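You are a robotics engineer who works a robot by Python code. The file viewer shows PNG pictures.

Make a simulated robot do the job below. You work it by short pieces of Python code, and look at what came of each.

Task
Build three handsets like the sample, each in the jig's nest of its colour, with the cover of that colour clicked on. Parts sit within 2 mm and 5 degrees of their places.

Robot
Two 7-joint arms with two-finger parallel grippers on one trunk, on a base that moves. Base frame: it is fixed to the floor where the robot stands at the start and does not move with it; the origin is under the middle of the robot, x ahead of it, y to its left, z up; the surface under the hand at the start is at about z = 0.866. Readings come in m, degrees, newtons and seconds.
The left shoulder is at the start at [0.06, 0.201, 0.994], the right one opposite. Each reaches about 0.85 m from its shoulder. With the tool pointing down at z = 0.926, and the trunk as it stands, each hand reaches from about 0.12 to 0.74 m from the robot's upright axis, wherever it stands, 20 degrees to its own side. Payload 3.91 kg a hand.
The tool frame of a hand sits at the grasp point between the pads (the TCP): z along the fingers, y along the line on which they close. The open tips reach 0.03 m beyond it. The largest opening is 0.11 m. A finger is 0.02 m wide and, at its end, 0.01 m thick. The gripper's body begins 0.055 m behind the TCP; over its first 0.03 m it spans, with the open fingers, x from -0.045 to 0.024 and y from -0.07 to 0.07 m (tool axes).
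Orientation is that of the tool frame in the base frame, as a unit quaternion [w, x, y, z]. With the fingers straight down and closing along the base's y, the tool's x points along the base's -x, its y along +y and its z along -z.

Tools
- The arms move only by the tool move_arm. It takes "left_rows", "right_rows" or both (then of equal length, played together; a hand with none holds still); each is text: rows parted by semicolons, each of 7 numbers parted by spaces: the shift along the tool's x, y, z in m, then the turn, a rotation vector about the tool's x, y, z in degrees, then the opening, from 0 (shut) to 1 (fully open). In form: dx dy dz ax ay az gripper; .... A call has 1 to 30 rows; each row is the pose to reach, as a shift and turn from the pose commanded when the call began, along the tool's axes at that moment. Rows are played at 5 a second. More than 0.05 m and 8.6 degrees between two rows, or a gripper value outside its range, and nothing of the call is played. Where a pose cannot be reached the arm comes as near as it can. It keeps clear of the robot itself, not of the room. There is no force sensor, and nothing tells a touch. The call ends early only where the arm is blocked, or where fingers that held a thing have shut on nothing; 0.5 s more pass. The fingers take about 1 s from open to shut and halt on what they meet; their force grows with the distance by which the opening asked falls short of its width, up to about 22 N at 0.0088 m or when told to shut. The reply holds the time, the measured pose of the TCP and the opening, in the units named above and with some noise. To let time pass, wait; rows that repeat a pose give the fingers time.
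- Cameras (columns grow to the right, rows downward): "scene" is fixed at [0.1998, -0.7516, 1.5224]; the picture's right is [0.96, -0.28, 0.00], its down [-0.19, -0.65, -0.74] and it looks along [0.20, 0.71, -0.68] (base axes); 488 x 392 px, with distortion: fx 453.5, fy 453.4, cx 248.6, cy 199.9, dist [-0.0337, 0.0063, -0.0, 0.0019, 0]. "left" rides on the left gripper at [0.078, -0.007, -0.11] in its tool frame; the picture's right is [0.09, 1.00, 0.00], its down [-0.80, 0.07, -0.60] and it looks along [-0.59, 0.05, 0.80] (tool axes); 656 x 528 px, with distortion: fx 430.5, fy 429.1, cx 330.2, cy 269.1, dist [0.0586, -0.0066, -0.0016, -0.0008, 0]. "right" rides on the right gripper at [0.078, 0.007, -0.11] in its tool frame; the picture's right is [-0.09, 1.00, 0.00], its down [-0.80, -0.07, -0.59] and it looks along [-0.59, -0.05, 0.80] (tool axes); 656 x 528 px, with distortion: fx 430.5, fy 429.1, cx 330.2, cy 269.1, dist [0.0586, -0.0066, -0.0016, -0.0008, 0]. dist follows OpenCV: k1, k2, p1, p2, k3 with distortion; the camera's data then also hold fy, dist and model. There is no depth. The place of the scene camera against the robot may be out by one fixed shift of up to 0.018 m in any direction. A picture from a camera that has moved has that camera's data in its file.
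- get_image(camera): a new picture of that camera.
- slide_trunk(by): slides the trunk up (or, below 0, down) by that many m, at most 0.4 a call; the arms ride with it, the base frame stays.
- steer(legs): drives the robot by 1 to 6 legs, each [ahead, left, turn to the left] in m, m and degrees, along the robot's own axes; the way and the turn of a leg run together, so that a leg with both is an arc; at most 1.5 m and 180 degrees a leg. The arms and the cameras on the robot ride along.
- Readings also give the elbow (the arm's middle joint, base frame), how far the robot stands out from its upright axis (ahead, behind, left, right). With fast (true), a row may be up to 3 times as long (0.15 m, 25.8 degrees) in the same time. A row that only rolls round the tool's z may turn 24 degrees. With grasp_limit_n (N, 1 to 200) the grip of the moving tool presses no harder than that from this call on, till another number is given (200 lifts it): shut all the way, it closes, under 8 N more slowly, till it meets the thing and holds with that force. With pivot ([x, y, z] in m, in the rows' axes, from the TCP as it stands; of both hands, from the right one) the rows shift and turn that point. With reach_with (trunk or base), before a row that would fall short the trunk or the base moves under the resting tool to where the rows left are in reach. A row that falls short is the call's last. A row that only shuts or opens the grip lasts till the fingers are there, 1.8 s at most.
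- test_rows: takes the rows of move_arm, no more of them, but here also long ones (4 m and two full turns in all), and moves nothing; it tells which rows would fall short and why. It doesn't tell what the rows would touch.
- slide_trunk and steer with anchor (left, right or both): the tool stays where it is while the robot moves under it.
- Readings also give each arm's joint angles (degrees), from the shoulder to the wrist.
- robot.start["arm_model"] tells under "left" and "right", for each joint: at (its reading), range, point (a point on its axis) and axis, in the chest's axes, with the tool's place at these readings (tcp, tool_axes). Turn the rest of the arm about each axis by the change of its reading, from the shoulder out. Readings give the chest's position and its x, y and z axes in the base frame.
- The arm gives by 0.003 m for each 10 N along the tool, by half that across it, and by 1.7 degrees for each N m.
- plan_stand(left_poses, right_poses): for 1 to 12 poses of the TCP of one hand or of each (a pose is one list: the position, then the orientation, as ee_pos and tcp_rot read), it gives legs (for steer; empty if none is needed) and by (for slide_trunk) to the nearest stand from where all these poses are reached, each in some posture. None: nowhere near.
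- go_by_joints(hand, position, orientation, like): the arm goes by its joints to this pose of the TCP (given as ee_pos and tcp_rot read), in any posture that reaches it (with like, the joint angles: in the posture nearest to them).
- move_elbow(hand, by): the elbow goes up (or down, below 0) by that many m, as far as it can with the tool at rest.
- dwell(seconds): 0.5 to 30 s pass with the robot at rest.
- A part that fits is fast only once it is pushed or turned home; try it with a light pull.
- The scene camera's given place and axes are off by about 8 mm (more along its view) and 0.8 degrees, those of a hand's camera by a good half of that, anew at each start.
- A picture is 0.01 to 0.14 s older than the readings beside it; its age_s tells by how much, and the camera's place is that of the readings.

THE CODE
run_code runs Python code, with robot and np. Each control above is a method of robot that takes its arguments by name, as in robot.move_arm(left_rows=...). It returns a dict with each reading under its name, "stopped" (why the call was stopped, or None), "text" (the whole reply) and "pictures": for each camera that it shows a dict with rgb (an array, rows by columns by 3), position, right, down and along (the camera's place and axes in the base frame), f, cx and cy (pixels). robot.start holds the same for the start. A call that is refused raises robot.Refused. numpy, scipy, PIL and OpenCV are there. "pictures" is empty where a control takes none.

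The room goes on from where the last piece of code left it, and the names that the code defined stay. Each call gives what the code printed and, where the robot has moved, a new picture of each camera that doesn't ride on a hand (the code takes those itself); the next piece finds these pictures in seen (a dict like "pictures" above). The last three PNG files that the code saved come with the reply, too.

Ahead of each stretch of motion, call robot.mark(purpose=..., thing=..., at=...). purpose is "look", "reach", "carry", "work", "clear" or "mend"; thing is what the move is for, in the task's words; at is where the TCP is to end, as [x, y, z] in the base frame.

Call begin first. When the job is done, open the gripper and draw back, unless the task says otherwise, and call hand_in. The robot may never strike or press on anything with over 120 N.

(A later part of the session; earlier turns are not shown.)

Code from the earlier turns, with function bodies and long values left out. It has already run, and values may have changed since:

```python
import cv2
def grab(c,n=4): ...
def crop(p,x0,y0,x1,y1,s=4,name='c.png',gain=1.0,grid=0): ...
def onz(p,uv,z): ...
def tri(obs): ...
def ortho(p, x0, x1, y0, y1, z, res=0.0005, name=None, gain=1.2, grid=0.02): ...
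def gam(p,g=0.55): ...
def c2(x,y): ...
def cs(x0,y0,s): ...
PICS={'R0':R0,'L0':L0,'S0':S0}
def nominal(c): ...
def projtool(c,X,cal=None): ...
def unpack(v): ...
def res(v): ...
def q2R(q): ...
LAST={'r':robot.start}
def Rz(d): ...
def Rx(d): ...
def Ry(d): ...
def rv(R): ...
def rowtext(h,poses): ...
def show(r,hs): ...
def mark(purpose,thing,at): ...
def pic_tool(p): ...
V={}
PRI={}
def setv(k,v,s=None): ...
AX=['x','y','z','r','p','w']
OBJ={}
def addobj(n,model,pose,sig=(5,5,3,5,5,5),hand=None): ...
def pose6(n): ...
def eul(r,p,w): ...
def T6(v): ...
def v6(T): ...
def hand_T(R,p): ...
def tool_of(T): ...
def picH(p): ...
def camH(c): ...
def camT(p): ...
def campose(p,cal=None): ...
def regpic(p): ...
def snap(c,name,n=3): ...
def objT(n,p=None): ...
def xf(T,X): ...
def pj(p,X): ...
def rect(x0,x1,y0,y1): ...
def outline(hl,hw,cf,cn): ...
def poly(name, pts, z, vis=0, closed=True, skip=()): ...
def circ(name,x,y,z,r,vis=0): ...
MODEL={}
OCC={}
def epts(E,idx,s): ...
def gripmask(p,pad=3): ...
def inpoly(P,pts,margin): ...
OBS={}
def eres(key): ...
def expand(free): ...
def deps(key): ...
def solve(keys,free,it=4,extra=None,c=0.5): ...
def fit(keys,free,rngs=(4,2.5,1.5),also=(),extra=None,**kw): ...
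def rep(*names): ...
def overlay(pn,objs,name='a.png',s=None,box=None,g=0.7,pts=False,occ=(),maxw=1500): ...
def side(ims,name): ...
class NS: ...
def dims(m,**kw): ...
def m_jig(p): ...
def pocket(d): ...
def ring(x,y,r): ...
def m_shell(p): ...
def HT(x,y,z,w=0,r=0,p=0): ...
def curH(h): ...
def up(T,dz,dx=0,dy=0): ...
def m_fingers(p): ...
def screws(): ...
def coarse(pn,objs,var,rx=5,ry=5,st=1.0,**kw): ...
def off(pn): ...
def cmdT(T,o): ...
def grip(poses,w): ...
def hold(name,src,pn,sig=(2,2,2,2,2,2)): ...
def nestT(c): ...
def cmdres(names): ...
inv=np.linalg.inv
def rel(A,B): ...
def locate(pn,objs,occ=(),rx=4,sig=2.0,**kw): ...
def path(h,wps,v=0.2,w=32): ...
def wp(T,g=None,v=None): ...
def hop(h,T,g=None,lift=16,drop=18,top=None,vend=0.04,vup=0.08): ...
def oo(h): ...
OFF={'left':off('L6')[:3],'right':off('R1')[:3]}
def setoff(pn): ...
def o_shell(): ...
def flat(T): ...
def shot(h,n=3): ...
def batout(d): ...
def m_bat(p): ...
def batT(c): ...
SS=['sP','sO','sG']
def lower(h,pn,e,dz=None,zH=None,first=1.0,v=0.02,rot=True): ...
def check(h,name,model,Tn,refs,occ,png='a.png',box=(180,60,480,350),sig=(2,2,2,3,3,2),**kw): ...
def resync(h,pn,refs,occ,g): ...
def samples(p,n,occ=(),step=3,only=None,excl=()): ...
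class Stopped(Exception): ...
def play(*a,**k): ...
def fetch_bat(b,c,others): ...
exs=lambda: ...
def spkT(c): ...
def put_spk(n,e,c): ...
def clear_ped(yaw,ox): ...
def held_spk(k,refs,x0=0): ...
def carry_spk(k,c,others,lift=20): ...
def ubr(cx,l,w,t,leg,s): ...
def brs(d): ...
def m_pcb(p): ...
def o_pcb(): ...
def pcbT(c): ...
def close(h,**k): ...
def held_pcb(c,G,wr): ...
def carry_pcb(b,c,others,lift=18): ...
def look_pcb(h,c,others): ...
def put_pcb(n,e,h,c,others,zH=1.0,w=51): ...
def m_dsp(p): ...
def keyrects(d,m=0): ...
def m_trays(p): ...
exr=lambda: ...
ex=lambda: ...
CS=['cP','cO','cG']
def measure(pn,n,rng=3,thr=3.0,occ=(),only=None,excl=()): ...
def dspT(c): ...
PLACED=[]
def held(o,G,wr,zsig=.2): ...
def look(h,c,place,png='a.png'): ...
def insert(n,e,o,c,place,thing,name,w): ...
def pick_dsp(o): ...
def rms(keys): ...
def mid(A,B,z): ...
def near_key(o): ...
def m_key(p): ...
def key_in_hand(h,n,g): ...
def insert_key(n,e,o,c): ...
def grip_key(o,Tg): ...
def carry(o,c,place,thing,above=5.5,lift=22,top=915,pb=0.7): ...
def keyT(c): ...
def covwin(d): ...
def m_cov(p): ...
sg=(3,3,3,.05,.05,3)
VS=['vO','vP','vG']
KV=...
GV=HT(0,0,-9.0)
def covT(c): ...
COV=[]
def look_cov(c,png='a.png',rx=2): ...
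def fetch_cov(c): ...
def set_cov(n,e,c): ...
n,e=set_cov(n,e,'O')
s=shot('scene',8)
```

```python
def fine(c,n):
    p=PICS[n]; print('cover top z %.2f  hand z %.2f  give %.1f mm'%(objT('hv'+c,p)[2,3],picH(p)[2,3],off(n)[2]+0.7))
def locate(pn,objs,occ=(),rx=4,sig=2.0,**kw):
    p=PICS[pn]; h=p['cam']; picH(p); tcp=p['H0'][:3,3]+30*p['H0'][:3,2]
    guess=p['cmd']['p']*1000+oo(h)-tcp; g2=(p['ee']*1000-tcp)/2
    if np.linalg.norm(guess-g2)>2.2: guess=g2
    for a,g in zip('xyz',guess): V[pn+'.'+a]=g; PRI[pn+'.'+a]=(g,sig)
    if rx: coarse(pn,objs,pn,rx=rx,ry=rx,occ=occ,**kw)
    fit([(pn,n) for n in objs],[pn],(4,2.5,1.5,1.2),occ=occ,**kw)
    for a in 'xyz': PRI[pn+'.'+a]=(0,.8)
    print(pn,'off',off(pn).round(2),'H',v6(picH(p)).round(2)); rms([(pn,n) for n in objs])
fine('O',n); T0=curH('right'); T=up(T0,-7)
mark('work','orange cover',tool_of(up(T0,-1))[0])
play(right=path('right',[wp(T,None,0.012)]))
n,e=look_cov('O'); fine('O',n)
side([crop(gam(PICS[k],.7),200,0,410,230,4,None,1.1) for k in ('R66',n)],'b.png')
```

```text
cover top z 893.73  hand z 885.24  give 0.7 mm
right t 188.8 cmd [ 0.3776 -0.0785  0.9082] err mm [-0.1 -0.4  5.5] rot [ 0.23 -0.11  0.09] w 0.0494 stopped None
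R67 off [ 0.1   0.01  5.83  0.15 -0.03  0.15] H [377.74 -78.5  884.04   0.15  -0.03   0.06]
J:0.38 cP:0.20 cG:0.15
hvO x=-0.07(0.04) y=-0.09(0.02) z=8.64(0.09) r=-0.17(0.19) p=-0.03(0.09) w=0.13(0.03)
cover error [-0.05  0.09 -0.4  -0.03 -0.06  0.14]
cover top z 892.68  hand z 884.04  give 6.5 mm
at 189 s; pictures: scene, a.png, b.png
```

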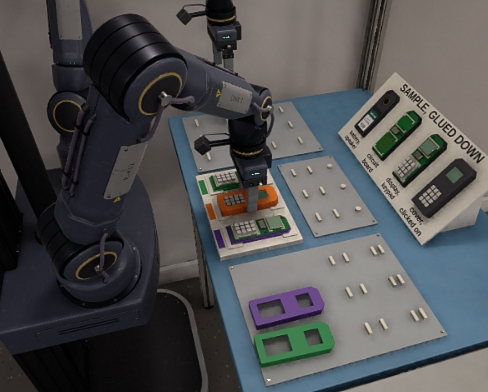

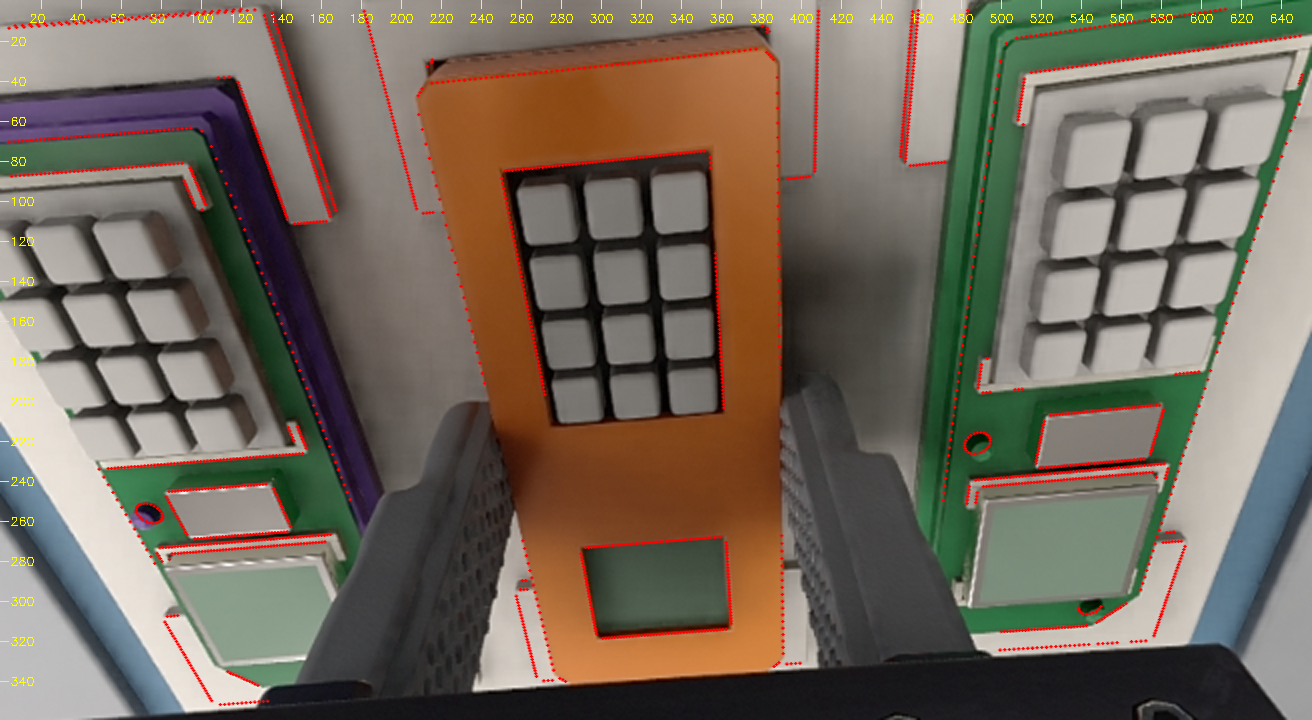

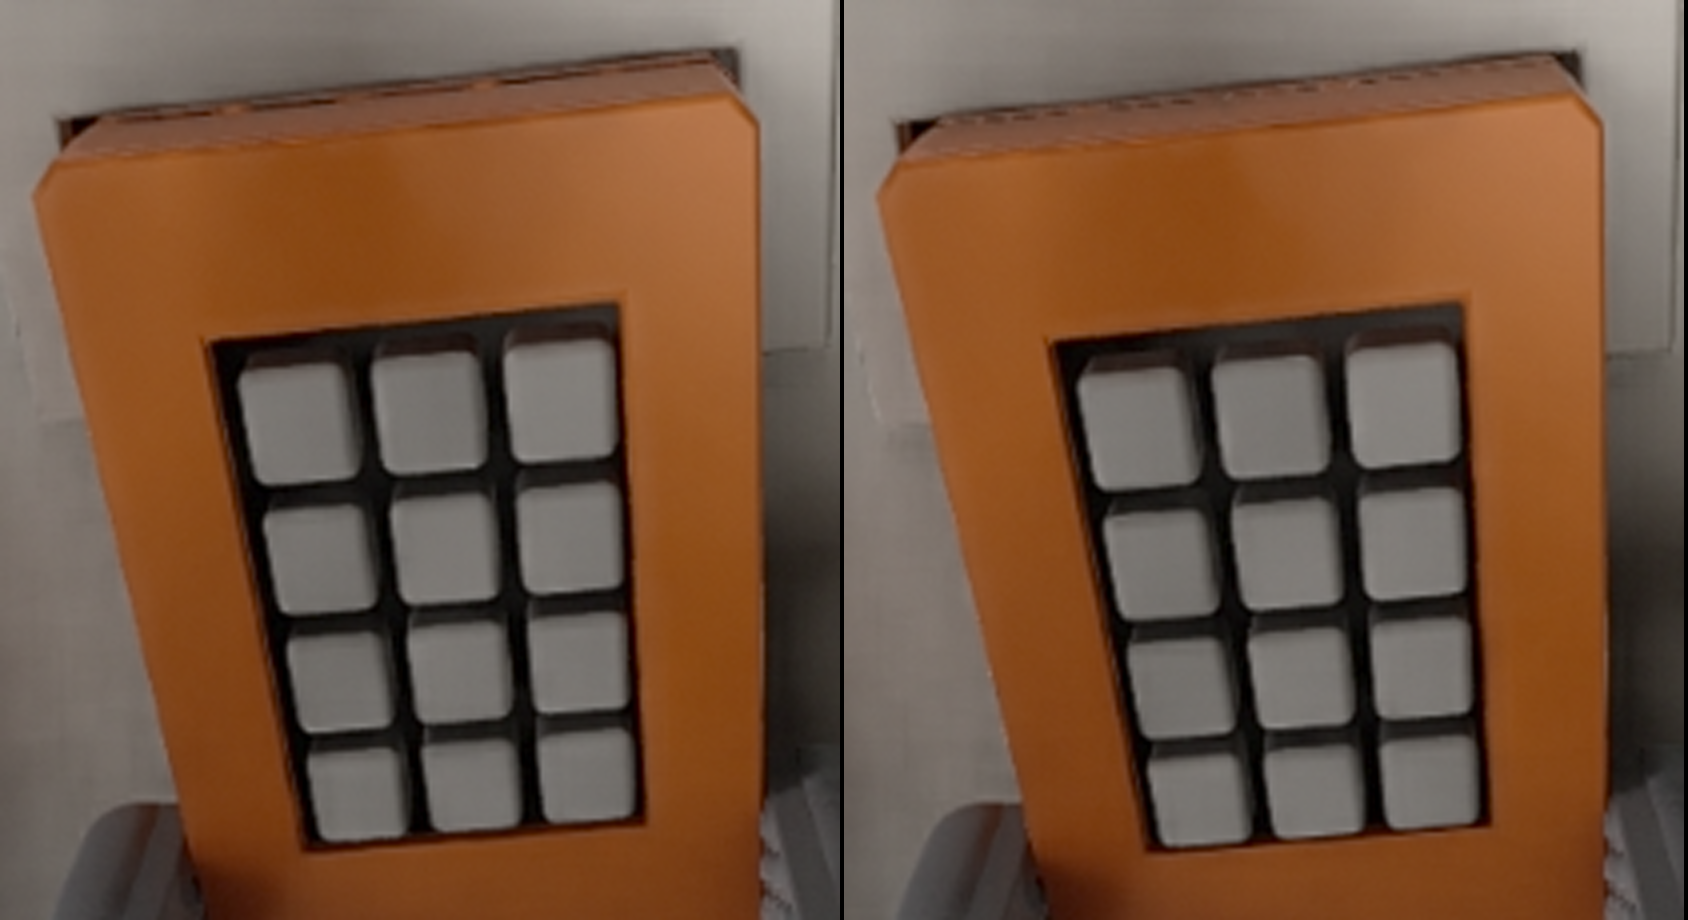

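```python
def keyshift(a,b):
    A,B=[PICS[k]['rgb'][100:198,280:350].mean(2).astype(np.float32) for k in (a,b)]
    _,M=cv2.findTransformECC(A,B,np.eye(2,3,dtype=np.float32),cv2.MOTION_TRANSLATION,(3,100,1e-6),None,1); return M[:,2].round(2)
npress=n; zp=picH(PICS[n])[2,3]
T=curH('right'); T[2,3]=zp+0.7+2.2
mark('work','orange cover',tool_of(T)[0])
play(right=path('right',[wp(T,None,0.014)]))
n,e=look_cov('O'); fine('O',n); print('keys: rest->pressed',keyshift('R66',npress),' pressed->pulled',keyshift(npress,n))
side([crop(gam(PICS[k],.7),200,0,410,230,4,None,1.1) for k in (npress,n)],'b.png')
```

```text
right t 189.9 cmd [ 0.3776 -0.0785  0.9169] err mm [0.1 1.2 0.4] rot [0.   0.11 0.09] w 0.0494 stopped None
R68 off [-0.04  0.02 -0.8   0.07 -0.03  0.15] H [377.6  -78.48 886.14   0.07  -0.03   0.06]
J:0.38 cP:0.19 cG:0.15
hvO x=-0.06(0.04) y=-0.08(0.02) z=8.64(0.08) r=-0.03(0.20) p=0.08(0.09) w=0.13(0.03)
cover error [-0.18  0.12  1.71  0.03  0.05  0.15]
cover top z 894.78  hand z 886.14  give -0.1 mm
keys: rest->pressed [-0.57  1.39]  pressed->pulled [0.09 0.  ]
at 190 s; pictures: scene, a.png, b.png
```

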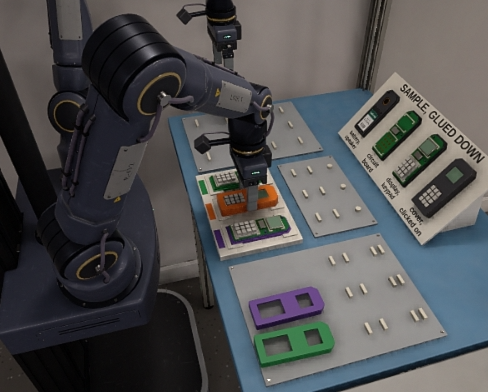

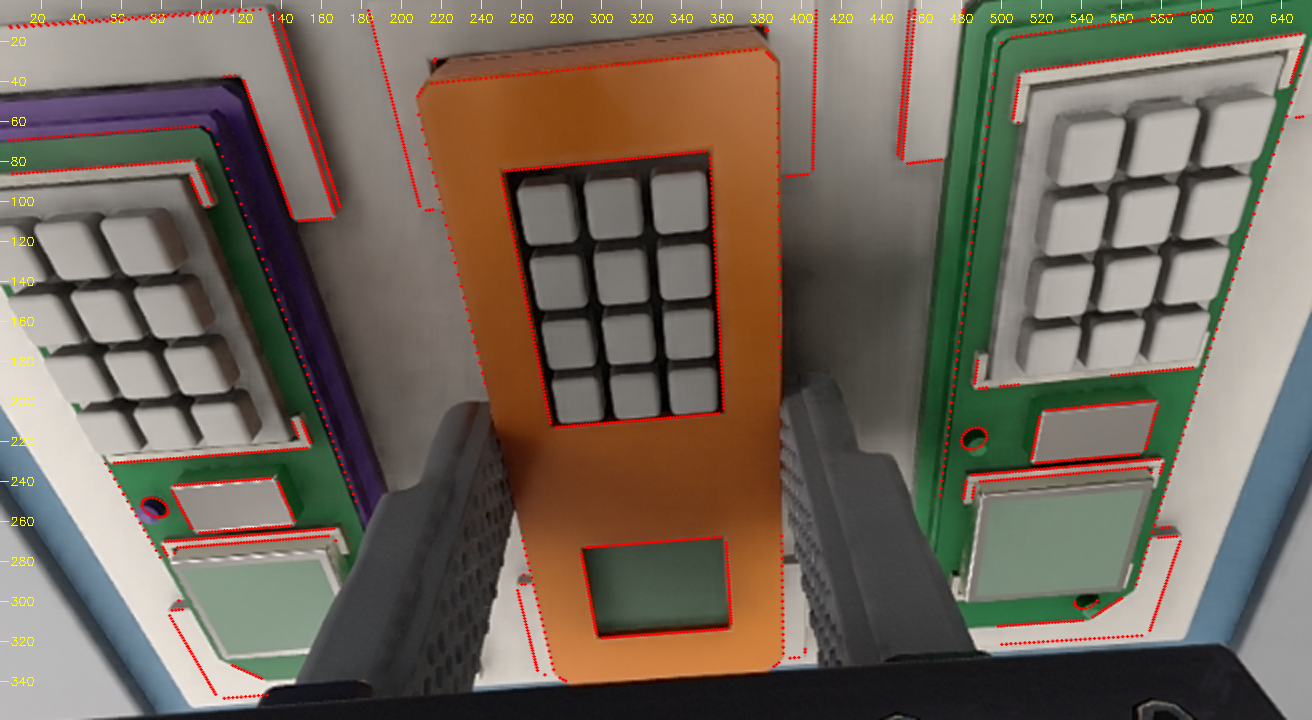

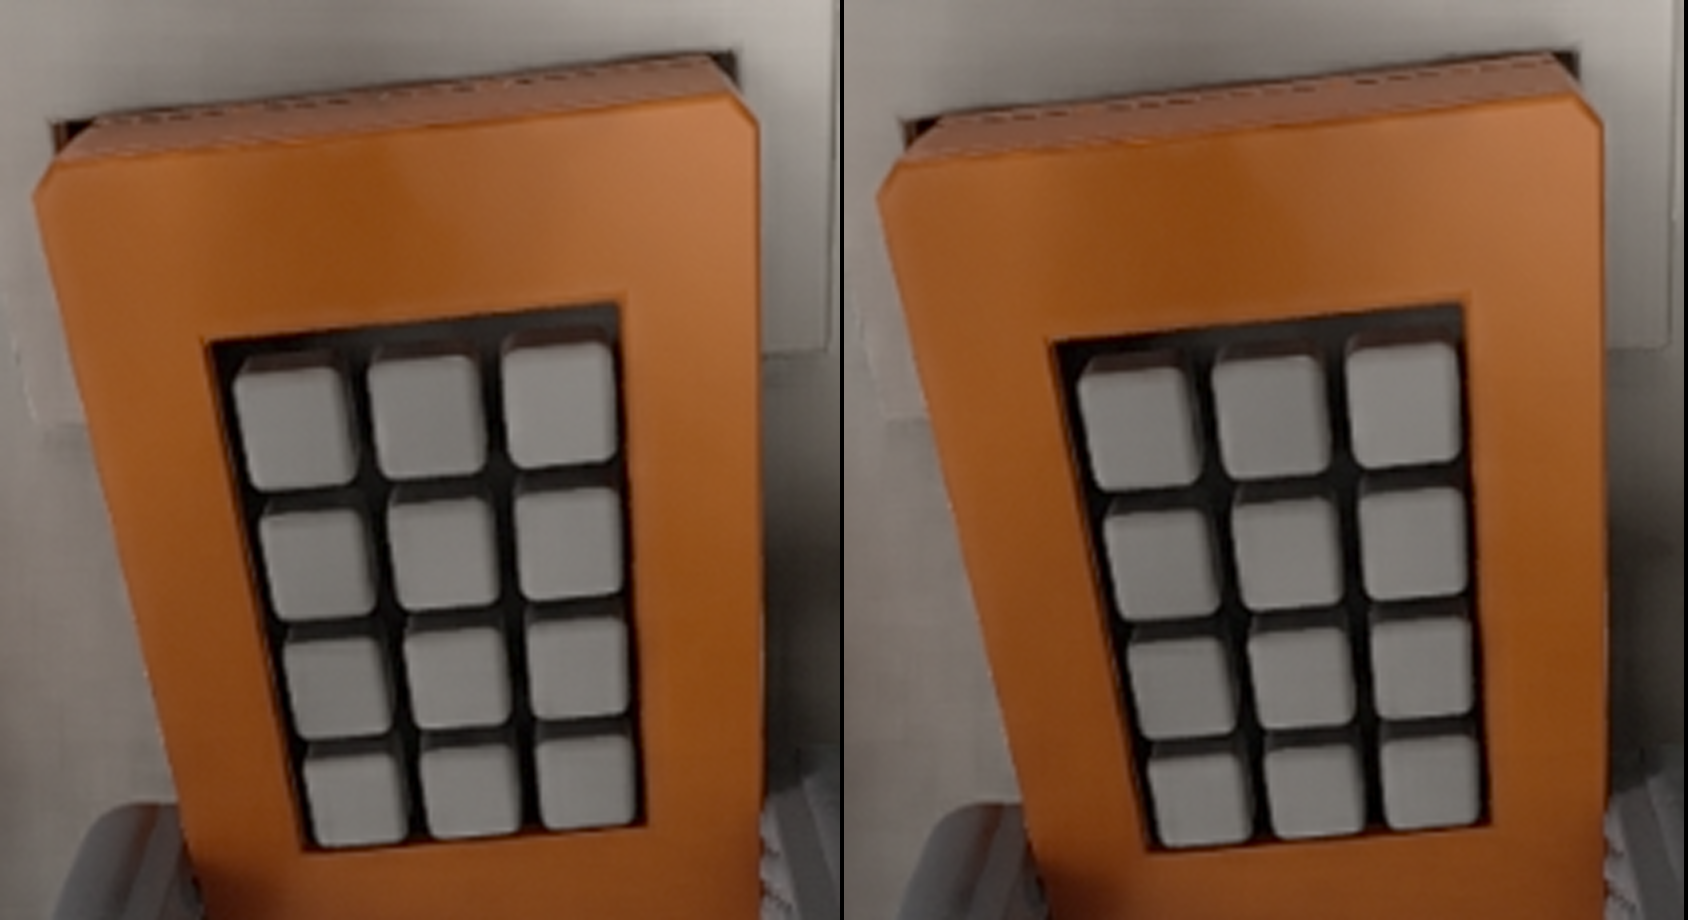

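```python
import inspect
print(curH('right'), OFF, zp, n)
```

```text
[[  1.        0.00149   0.      377.63943]
 [ -0.00149   1.       -0.      -78.50399]
 [  0.       -0.        1.      886.94061]
 [  0.        0.        0.        1.     ]] {'left': array([-1.00335,  1.34234,  2.05086]), 'right': array([-0.04126,  0.02239, -0.79824])} 884.0406052463367 R68
at 190 s; pictures: none, as the robot has not moved
```

```python
T=up(curH('right'),-2.4)
mark('clear','orange cover',tool_of(T)[0])
play(right=grip(path('right',[wp(T,None,0.012)]),58))
n=shot('right')
print(LAST['r']['right_grip_width'])
addobj('wO','cov',v6(covT('O')),(2,2,2,2,2,2))
oc=SS+CS+PLACED+['wO']
refs=['J']+[x for x in CS if x[1]!='O']
locate(n,refs,occ=oc,rx=2,sig=4); setoff(n)
fit([(n,'wO')],['wO'],(3,2,1.2),thr=2); rep('wO'); print(rel(covT('O'),objT('wO')))
overlay(n,['wO']+refs,'a.png',2,box=[0,0,656,400],occ=oc,g=0.7)
from PIL import Image
Image.fromarray(PICS[n]['rgb']).resize((1312,1056),Image.LANCZOS).save('b.png')
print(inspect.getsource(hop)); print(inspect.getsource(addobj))
```

```text
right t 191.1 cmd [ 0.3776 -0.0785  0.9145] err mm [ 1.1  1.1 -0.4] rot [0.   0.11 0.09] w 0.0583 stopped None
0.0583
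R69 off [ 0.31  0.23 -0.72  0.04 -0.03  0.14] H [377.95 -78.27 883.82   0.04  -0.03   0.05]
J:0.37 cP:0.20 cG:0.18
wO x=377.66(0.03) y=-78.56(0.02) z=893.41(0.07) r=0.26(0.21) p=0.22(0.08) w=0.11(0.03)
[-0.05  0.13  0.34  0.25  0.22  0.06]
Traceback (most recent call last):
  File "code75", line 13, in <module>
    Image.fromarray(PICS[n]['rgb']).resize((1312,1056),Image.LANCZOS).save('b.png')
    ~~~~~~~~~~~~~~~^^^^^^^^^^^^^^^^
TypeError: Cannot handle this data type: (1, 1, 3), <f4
at 191 s; pictures: scene, a.png
```

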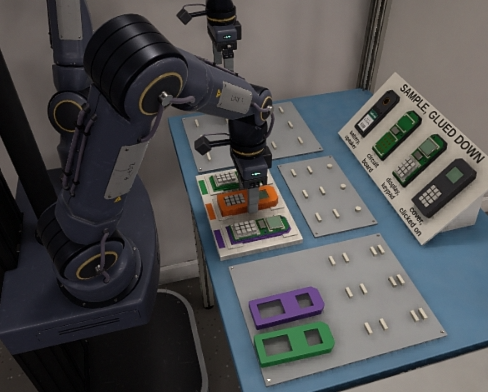

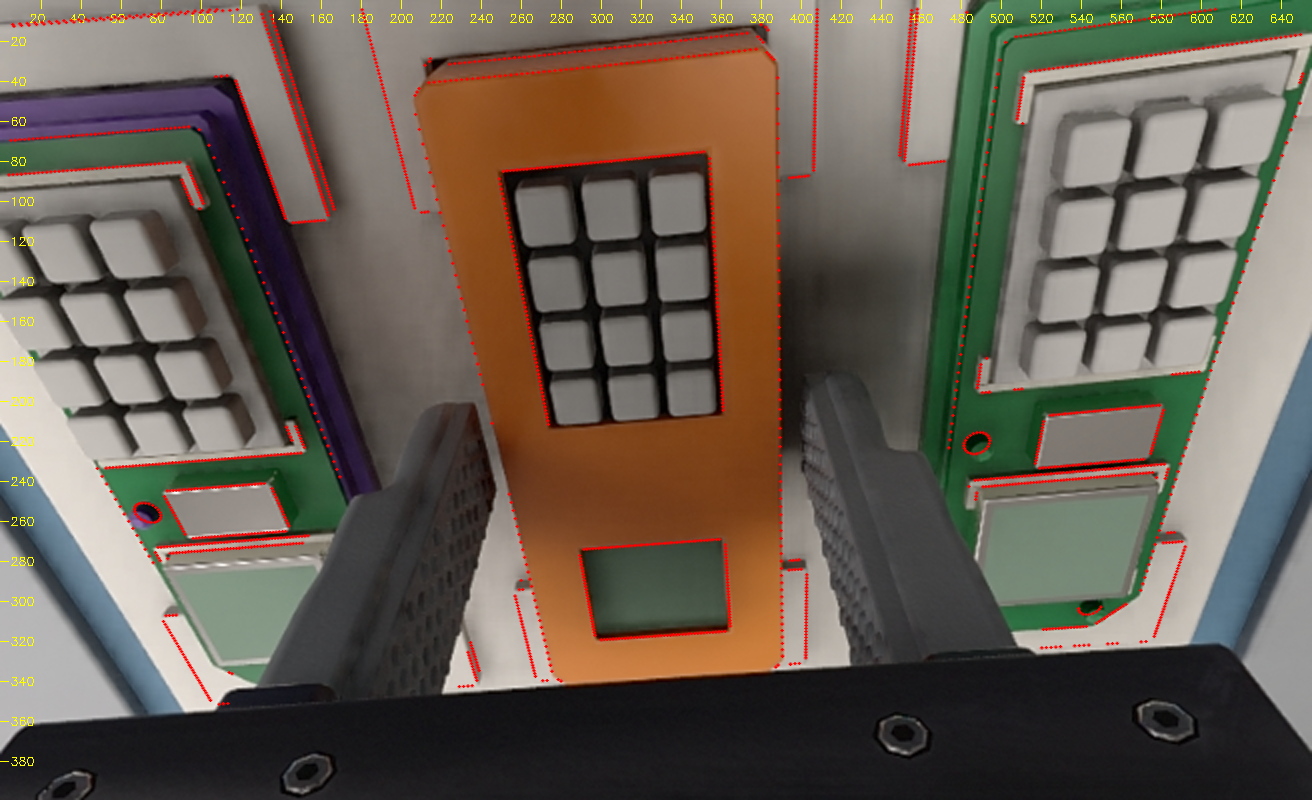

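```python
OBJ['wO']['excl']=['b']
for k in ['R66','R67','R68','R69']:
    addobj('tmp','cov',v6(objT('hvO',PICS[k])),(2,2,3,2,2,2)); OBJ['tmp']['excl']=['b']
    fit([(k,'tmp')],['tmp'],(3,2,1.2),thr=2); print(k, picH(PICS[k])[:3,3].round(2)); rep('tmp'); rms([(k,'tmp')])
print(PLACED)
```

```text
R66 [377.76 -78.65 885.24]
tmp x=377.72(0.04) y=-78.79(0.02) z=893.73(0.08) r=0.13(0.22) p=-0.21(0.09) w=0.25(0.03)
tmp:0.19
R67 [377.74 -78.5  884.04]
tmp x=377.68(0.04) y=-78.61(0.02) z=892.66(0.09) r=-0.06(0.21) p=-0.07(0.09) w=0.19(0.03)
tmp:0.23
R68 [377.6  -78.48 886.14]
tmp x=377.54(0.04) y=-78.58(0.02) z=894.78(0.09) r=0.04(0.21) p=0.05(0.09) w=0.20(0.03)
tmp:0.23
R69 [377.95 -78.27 883.82]
tmp x=377.63(0.04) y=-78.55(0.02) z=893.47(0.09) r=0.19(0.21) p=0.26(0.09) w=0.11(0.03)
tmp:0.22
['dG', 'dO', 'dP', 'yG', 'yO', 'yP']
at 191 s; pictures: none, as the robot has not moved
```

```python
for k in ['R66','R67','R68','R69']:
    print(k, keyshift('R67',k))
def patchshift(a,b,box):
    x0,y0,x1,y1=box
    A,B=[PICS[k]['rgb'][y0:y1,x0:x1].mean(2).astype(np.float32) for k in (a,b)]
    _,M=cv2.findTransformECC(A,B,np.eye(2,3,dtype=np.float32),cv2.MOTION_TRANSLATION,(3,100,1e-6),None,1); return M[:,2].round(2)
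for k in ['R66','R67','R68','R69']:
    print(k, 'disp window',patchshift('R67',k,(282,262,372,326)), 'jig',patchshift('R67',k,(120,70,180,125)))
ims=[]
for k in ['R66','R67','R68','R69']:
    a=PICS[k]['rgb'][0:110,195:405]
    a=(255*(np.clip(a,0,255)/255)**0.6).astype(np.uint8)
    ims.append(cv2.resize(a,None,fx=3.5,fy=3.5,interpolation=cv2.INTER_CUBIC))
Image.fromarray(np.vstack([np.hstack(ims[:2]),np.hstack(ims[2:])])).save('a.png')
```

```text
R66 [ 0.58 -1.39]
R67 [-0.  0.]
R68 [0.09 0.  ]
R69 [-0.96  0.81]
R66 disp window [ 0.14 -0.17] jig [ 1.58 -1.41]
R67 disp window [-0. -0.] jig [-0. -0.]
R68 disp window [ 0.06 -0.07] jig [ 2.23 -1.63]
R69 disp window [-0.61  0.84] jig [-1.12 -0.59]
at 191 s; pictures: a.png
```

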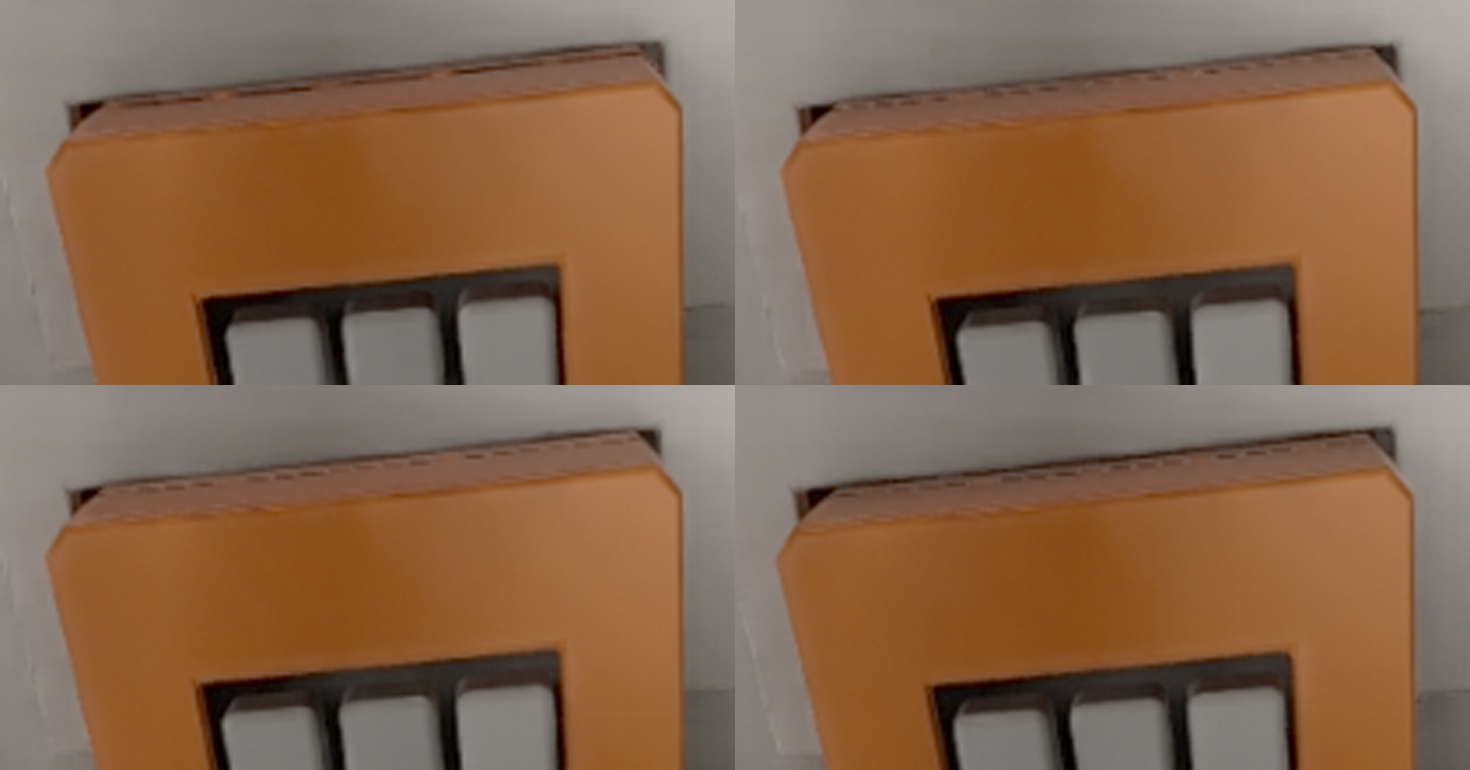

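```python
print(OBJ['yO']); rep('yO'); rep('yP'); rep('yG')
for k in ['R66','R67','R68','R69']:
    for c in 'OPG':
        p0=pose6('y'+c).copy()
        if k=='R68' and c=='O': p0[2]+=1.5
        addobj('tmp',OBJ['yO']['model'],p0,(2,2,3,1,1,2))
        OBS.pop((k,'tmp'),None)
        OBJ['tmp']['excl']=OBJ['yO'].get('excl',[])
        fit([(k,'tmp')],['tmp'],(3,2,1.2),thr=2,occ=['wO'] if k=='R69' else ['hvO']); print(k,c,end=' '); rep('tmp')
overlay('R69',['yO','yP','yG'],'a.png',2,box=[0,0,656,300],occ=['wO'],g=0.7)
```

```text
{'model': 'key', 'hand': None}
yO x=349.28(0.02) y=-78.56(0.01) z=894.24(0.03) r=0.23(0.08) p=-0.20(0.06) w=-0.24(0.04)
yP x=349.46(0.01) y=-160.39(0.01) z=893.95(0.03) r=-0.05(0.08) p=-0.56(0.07) w=0.19(0.04)
yG x=348.53(0.02) y=0.61(0.01) z=894.29(0.03) r=0.29(0.08) p=-0.30(0.06) w=0.87(0.04)
R66 O tmp x=349.10(0.05) y=-78.36(0.01) z=894.20(0.13) r=-0.27(0.20) p=0.05(0.17) w=-0.32(0.05)
R66 P tmp x=349.31(0.04) y=-160.21(0.07) z=894.19(0.10) r=-0.07(0.10) p=0.30(0.10) w=0.04(0.06)
R66 G tmp x=348.48(0.03) y=0.48(0.05) z=894.34(0.09) r=0.39(0.10) p=0.50(0.10) w=1.11(0.05)
R67 O tmp x=348.87(0.05) y=-78.26(0.01) z=894.64(0.12) r=-0.17(0.19) p=0.69(0.16) w=-0.35(0.05)
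R67 P tmp x=349.20(0.04) y=-159.95(0.07) z=894.55(0.10) r=0.16(0.10) p=-0.15(0.10) w=0.18(0.06)
R67 G tmp x=348.45(0.03) y=0.48(0.05) z=894.33(0.09) r=0.60(0.10) p=0.61(0.09) w=1.12(0.05)
R68 O tmp x=348.75(0.05) y=-78.22(0.01) z=896.69(0.13) r=-0.21(0.19) p=0.66(0.16) w=-0.33(0.05)
R68 P tmp x=349.31(0.04) y=-160.17(0.07) z=894.22(0.10) r=-0.20(0.10) p=0.24(0.10) w=0.04(0.06)
R68 G tmp x=348.47(0.03) y=0.47(0.05) z=894.39(0.09) r=0.34(0.10) p=0.37(0.10) w=1.13(0.05)
R69 O tmp x=349.24(0.05) y=-78.35(0.02) z=894.57(0.13) r=-0.07(0.19) p=0.38(0.17) w=-0.34(0.05)
R69 P tmp x=349.24(0.04) y=-160.05(0.07) z=894.41(0.10) r=0.05(0.10) p=0.02(0.10) w=0.06(0.06)
R69 G tmp x=348.45(0.03) y=0.50(0.05) z=894.32(0.09) r=0.57(0.10) p=0.51(0.09) w=1.13(0.05)
at 191 s; pictures: a.png
```

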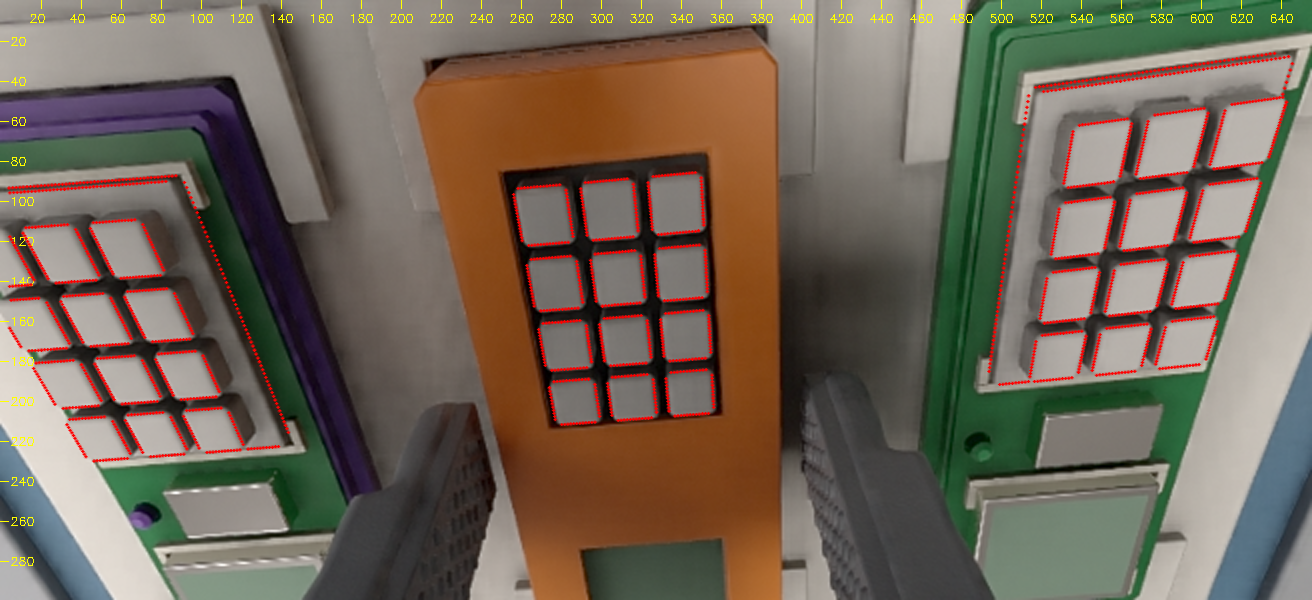

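```python
from scipy.ndimage import map_coordinates, gaussian_filter1d
def edgepos(k,a,b,half=4,ch=0):
    a=np.array(a,float); b=np.array(b,float); d=(b-a)/np.linalg.norm(b-a); nn=np.array([-d[1],d[0]])
    s=np.linspace(0,1,60); t=np.arange(-half,half+.01,0.05)
    P=a[None,None]+(b-a)[None,None]*s[:,None,None]+nn[None,None]*t[None,:,None]
    im=PICS[k]['rgb']; im=im@np.array([.299,.587,.114]) if ch<0 else im[...,ch]
    pr=map_coordinates(im,[P[...,1],P[...,0]],order=3).mean(0)
    g=np.abs(gaussian_filter1d(pr,10,order=1)); return t[g.argmax()]
E={'cover near end':((225,38),(370,25)),'keywin near':((258,84.5),(348,76)),'keywin far':((278,213),(355,207)),'dispwin near':((294,274),(356,269.5)),'dispwin far':((302,318),(360,314.5)),
   'keywin left':((251,95),(272,205)),'keywin right':((354,85),(360,200)),'cover left':((211,60),(232,160)),'cover right':((388,45),(389,160)),'dispwin left':((291,279),(297,314)),'dispwin right':((361,274),(364,310))}
for nm,(a,b) in E.items():
    print('%-15s'%nm,[round(edgepos(k,a,b,3,-1),2) for k in ['R66','R67','R68','R69']],[round(edgepos(k,a,b,3,0),2) for k in ['R66','R67','R68','R69']])
for k in ['R66','R68','R69']:
    print(k,'row1',patchshift('R67',k,(262,90,350,125)),'row4',patchshift('R67',k,(278,178,356,203)))
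ims=[]
for k in ['R66','R67','R68','R69']:
    a=PICS[k]['rgb'][65:225,240:370]
    a=(255*(np.clip(a,0,255)/255)**0.6).astype(np.uint8)
    ims.append(cv2.resize(a,None,fx=3,fy=3,interpolation=cv2.INTER_CUBIC))
side(ims,'a.png')
```

```text
cover near end  [np.float64(1.7), np.float64(1.65), np.float64(1.7), np.float64(2.05)] [np.float64(1.35), np.float64(1.3), np.float64(1.4), np.float64(1.75)]
keywin near     [np.float64(-0.6), np.float64(-0.7), np.float64(-0.55), np.float64(-0.0)] [np.float64(-0.6), np.float64(-0.65), np.float64(-0.55), np.float64(-0.0)]
keywin far      [np.float64(-0.3), np.float64(-1.65), np.float64(-1.65), np.float64(-0.9)] [np.float64(-0.35), np.float64(0.15), np.float64(0.15), np.float64(0.9)]
dispwin near    [np.float64(-1.1), np.float64(-1.1), np.float64(-1.1), np.float64(-0.25)] [np.float64(-1.1), np.float64(-1.1), np.float64(-1.1), np.float64(-0.25)]
dispwin far     [np.float64(0.25), np.float64(0.25), np.float64(0.2), np.float64(1.05)] [np.float64(0.25), np.float64(0.25), np.float64(0.2), np.float64(1.05)]
keywin left     [np.float64(-0.9), np.float64(-0.85), np.float64(-0.85), np.float64(0.3)] [np.float64(-1.0), np.float64(-0.95), np.float64(-0.95), np.float64(0.2)]
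keywin right    [np.float64(-1.0), np.float64(-1.25), np.float64(-1.3), np.float64(-0.4)] [np.float64(-0.95), np.float64(-1.2), np.float64(-1.25), np.float64(-0.35)]
cover left      [np.float64(0.05), np.float64(0.05), np.float64(0.2), np.float64(1.55)] [np.float64(-1.05), np.float64(-1.1), np.float64(-0.85), np.float64(0.4)]
cover right     [np.float64(-0.15), np.float64(-0.1), np.float64(-0.15), np.float64(0.85)] [np.float64(-0.3), np.float64(-0.3), np.float64(-0.35), np.float64(0.7)]
dispwin left    [np.float64(-0.1), np.float64(-0.0), np.float64(-0.05), np.float64(0.8)] [np.float64(-0.15), np.float64(-0.05), np.float64(-0.1), np.float64(0.75)]
dispwin right   [np.float64(-1.05), np.float64(-1.2), np.float64(-1.3), np.float64(-0.35)] [np.float64(-1.0), np.float64(-1.0), np.float64(-1.05), np.float64(-0.25)]
R66 row1 [ 0.67 -1.22] row4 [ 0.49 -1.52]
R68 row1 [0.1  0.01] row4 [ 0.05 -0.01]
R69 row1 [-0.99  0.73] row4 [-0.91  0.83]
at 191 s; pictures: a.png
```

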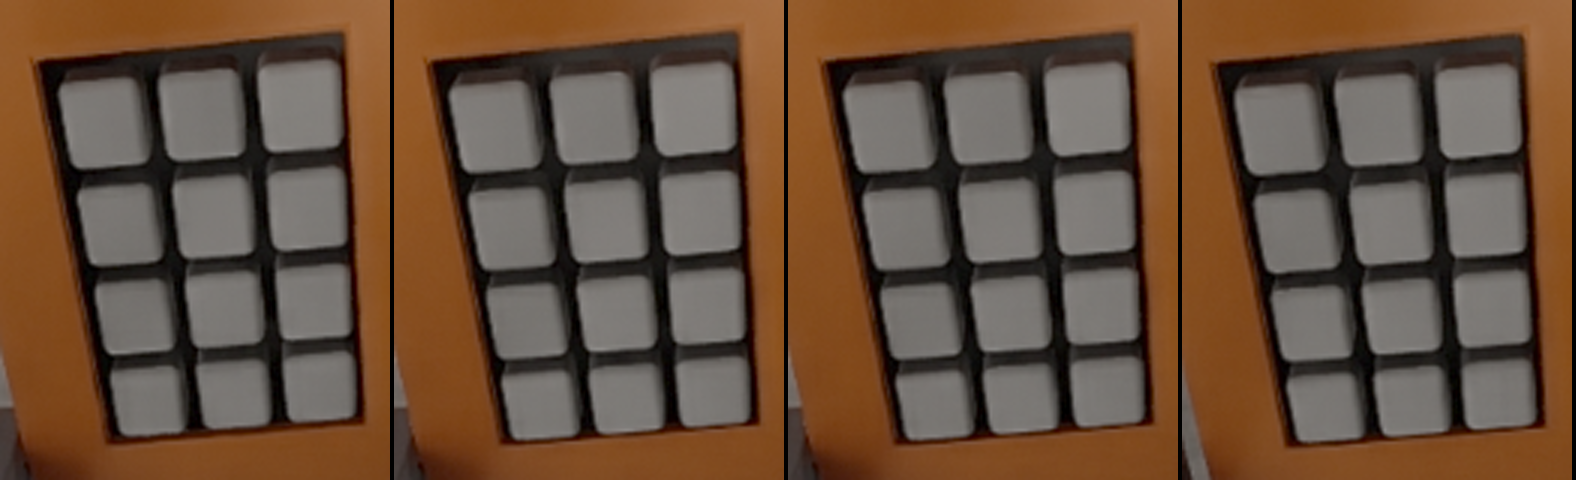

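```python
for k in list(OBS):
    if k[1]=='tmp': OBS.pop(k)
OBS.pop(('R69','wO'),None)
setv('wO.z',893.0,0.08); setv('wO.p',0,0.08); setv('wO.r',0,0.1)
fit([('R69','wO')],['wO'],(3,2,1.2),thr=2); rep('wO'); rms([('R69','wO')])
COV.append('wO')
src=inspect.getsource(fetch_cov).replace('lift=16,drop=26','lift=20,drop=26')
exec(src)
rep('vP'); rep('vG')
n,e=fetch_cov('P')
```

```text
wO x=377.78(0.03) y=-78.60(0.02) z=893.09(0.06) r=0.02(0.09) p=-0.01(0.06) w=0.18(0.03)
wO:0.22
vP x=373.09(0.03) y=-344.21(0.04) z=879.55(0.06) r=0.03(0.04) p=-0.01(0.05) w=0.02(0.05)
vG x=361.90(0.03) y=-412.58(0.04) z=879.63(0.07) r=-0.01(0.04) p=-0.00(0.05) w=-2.57(0.05)
right t 195.6 cmd [ 0.3729 -0.3438  0.9014] err mm [-1.   0.4 -2. ] rot [-0.    0.11 -0.02] w 0.0495 stopped None
hvP x=0.76(0.03) y=-0.12(0.02) z=8.83(0.08) r=-0.13(0.27) p=-0.58(0.10) w=0.12(0.04)
hvP:0.29
right t 198.7 cmd [ 0.377  -0.1596  0.924 ] err mm [-1.   1.6 -0.6] rot [ 0.11 -0.    0.09] w 0.0495 stopped None
R71 off [-0.08  0.93 -0.95  0.03 -0.24  0.1 ] H [ 376.93 -158.66  893.      0.03   -0.24    0.01]
J:0.24 cG:0.27 wO:0.25
hvP x=0.70(0.04) y=-0.14(0.02) z=9.09(0.09) r=0.15(0.26) p=-0.40(0.10) w=0.20(0.03)
cover error [-0.48  0.6   9.01  0.18 -0.63  0.19]
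at 199 s; pictures: scene, b.png, a.png
```

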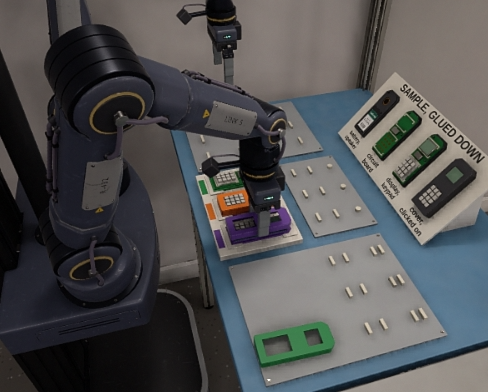

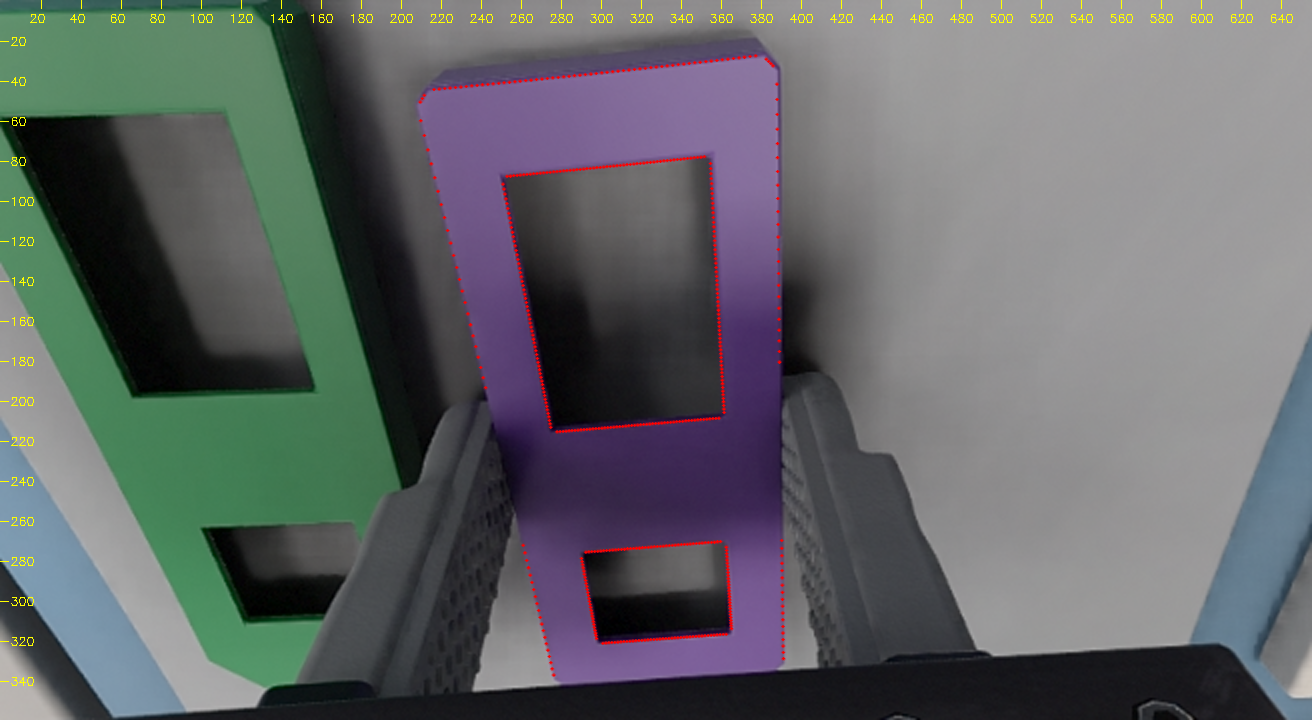

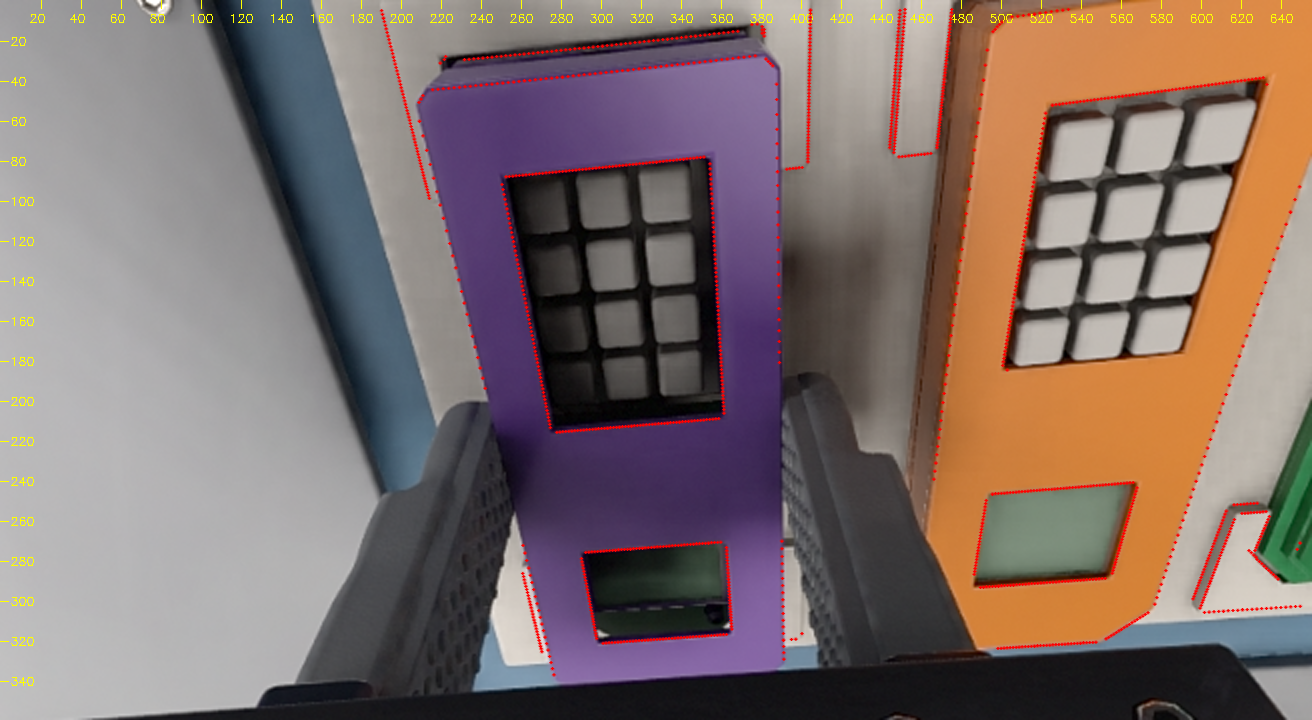

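```python
print({k:round(v,2) for k,v in V.items() if k.startswith(('cov.','key.'))})
print([k for k in V if k[0] not in 'RLS' and k.split('.')[-1] not in AX][:120])
for c in 'OPG': print(c, rel(covT(c),objT('y'+c)), v6(covT(c)).round(2), v6(nestT(c)).round(2))
```

```text
{'key.hl': np.float64(22.8), 'key.hw': np.float64(16.82), 'key.h': np.float64(6.56), 'key.t': np.float64(3.38), 'key.kl': np.float64(4.07), 'key.kw': 3.83, 'key.px': 10.2, 'key.py': 9.8, 'cov.hl': np.float64(61.9), 'cov.hw': np.float64(24.84), 'cov.cf': np.float64(8.79), 'cov.cn': np.float64(1.91), 'cov.t': np.float64(14.56), 'cov.kx': np.float64(-29.02), 'cov.kl': np.float64(21.14), 'cov.kw': np.float64(15.19), 'cov.sx': np.float64(31.03), 'cov.sl': np.float64(12.12), 'cov.sw': np.float64(14.16)}
['jig.pitch', 'jig.rl', 'jig.rw', 'jig.sx0', 'jig.sx1', 'jig.sw', 'jig.h', 'jig.il', 'jig.iw', 'jig.cf', 'jig.ol', 'jig.ow', 'jig.e', 'jig.dx', 'shell.hl', 'shell.hw', 'shell.cf', 'shell.cn', 'shell.fl', 'shell.fw', 'shell.fcf', 'shell.fcn', 'shell.fz', 'shell.bz', 'shell.px0', 'shell.px1', 'shell.pw', 'shell.pc', 'shell.pz', 'shell.sx', 'shell.sr', 'shell.sz', 'fingers.xn', 'fingers.xf', 'fingers.dw', 'trays.l0', 'trays.l1', 'trays.l2', 'trays.l3', 'trays.m0', 'trays.m1', 'trays.m2', 'trays.m3', 'trays.r0', 'trays.r1', 'trays.r2', 'trays.r3', 'scr.y1', 'scr.y2', 'bat.hl', 'bat.hw', 'bat.c', 'bat.t', 'bat.l0', 'bat.l1', 'bat.l2', 'bat.lw', 'spk.ri', 'spk.t', 'spk.dz', 'spk.e', 'pcb.hl', 'pcb.hw', 'pcb.cf', 'pcb.cn', 'pcb.t', 'pcb.dx', 'pcb.px', 'pcb.py', 'pcb.dr', 'pcb.h', 'pcb.kx', 'pcb.kl', 'pcb.kw', 'pcb.sx', 'pcb.sl', 'pcb.sw', 'pcb.wt', 'pcb.leg', 'pcb.h1x', 'pcb.h1y', 'pcb.h2x', 'pcb.h2y', 'pcb.hr', 'pcb.c0', 'pcb.c1', 'pcb.c2', 'pcb.c3', 'pcb.ch', 'pin.x1', 'pin.y1', 'pin.x2', 'pin.y2', 'pin.h', 'pin.rt',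 'pin.ht', 'dsp.hl', 'dsp.hw', 'dsp.t', 'dsp.sl', 'dsp.sw', 'dsp.sx', 'dsp.dz', 'rest.hl', 'rest.hw', 'rest.t', 'key.hl', 'key.hw', 'key.h', 'key.t', 'key.kl', 'key.kw', 'key.px', 'key.py', 'cov.hl', 'cov.hw', 'cov.cf', 'cov.cn', 'cov.t', 'cov.kx']
O [-28.43   0.16   1.17   0.22  -0.2   -0.29] [377.72 -78.69 893.07   0.01  -0.     0.05] [377.75 -79.07 882.17  -0.02   0.04  -0.01]
P [-28.62  -0.96   0.87  -0.04  -0.56   0.16] [ 378.07 -159.41  893.08   -0.     -0.      0.02] [ 377.73 -159.12  882.2    -0.02    0.04   -0.01]
G [-28.91  -0.3    1.22   0.29  -0.31   0.52] [377.44   1.09 893.07   0.     0.01   0.35] [377.76   0.98 882.15  -0.02   0.04  -0.01]
at 199 s; pictures: none, as the robot has not moved
```

```python
n,e=set_cov(n,e,'P'); fine('P',n); nrest=n
```

```text
right t 199.6 cmd [ 0.3774 -0.1603  0.9209] err mm [-0.9  0.3 -0.9] rot [ 0.11 -0.    0.09] w 0.0495 stopped None
R72 off [-0.63 -0.13 -0.71  0.01 -0.21  0.1 ] H [ 376.81 -160.39  890.23    0.01   -0.21    0.01]
J:0.25 wO:0.22
hvP x=0.69(0.04) y=-0.16(0.02) z=9.10(0.09) r=0.21(0.26) p=-0.40(0.10) w=0.18(0.03)
cover error [-0.61 -1.14  6.25  0.22 -0.61  0.16]
Traceback (most recent call last):
  File "code82", line 1, in <module>
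    n,e=set_cov(n,e,'P'); fine('P',n); nrest=n
        ~~~~~~~^^^^^^^^^
  File "code71", line 7, in set_cov
    assert max(abs(e[:2]))<0.7 and abs(e[5])<0.4
           ^^^^^^^^^^^^^^^^^^^^^^^^^^^^^^^^^^^^^
AssertionError
at 200 s; pictures: scene
```

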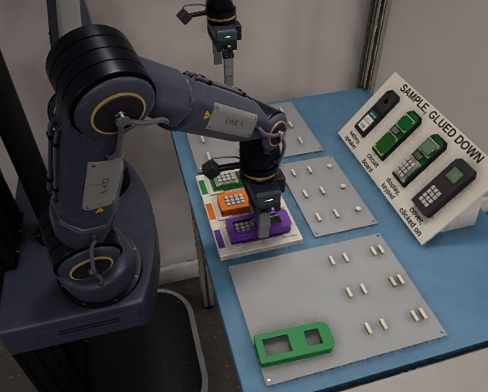

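```python
n,e=look_cov('P',None)
e2=e.copy(); e2[1]-=V['hvP.y']
ps,T=lower('right',n,e2*np.array([.8,.7,1,1,1,0]),dz=e[2]-4.6,rot=False)
play(right=path('right',[wp(T,None,0.008)]))
n,e=look_cov('P')
```

```text
R73 off [-0.63 -0.13 -0.71  0.01 -0.21  0.1 ] H [ 376.81 -160.38  890.23    0.01   -0.21    0.01]
J:0.24 wO:0.22
hvP x=0.69(0.04) y=-0.16(0.02) z=9.09(0.09) r=0.20(0.26) p=-0.40(0.10) w=0.18(0.03)
cover error [-0.6  -1.14  6.24  0.22 -0.61  0.16]
right t 200.5 cmd [ 0.3779 -0.1596  0.9193] err mm [ 1.3  0.5 -0.8] rot [ 0.11 -0.    0.09] w 0.0495 stopped None
R74 off [ 0.15  0.65 -0.65  0.02 -0.22  0.15] H [ 378.08 -158.92  888.65    0.02   -0.22    0.06]
J:0.31 wO:0.20
hvP x=0.70(0.04) y=-0.13(0.02) z=9.09(0.09) r=0.15(0.27) p=-0.39(0.10) w=0.21(0.03)
cover error [ 0.67  0.36  4.67  0.17 -0.61  0.24]
at 200 s; pictures: scene, a.png
```

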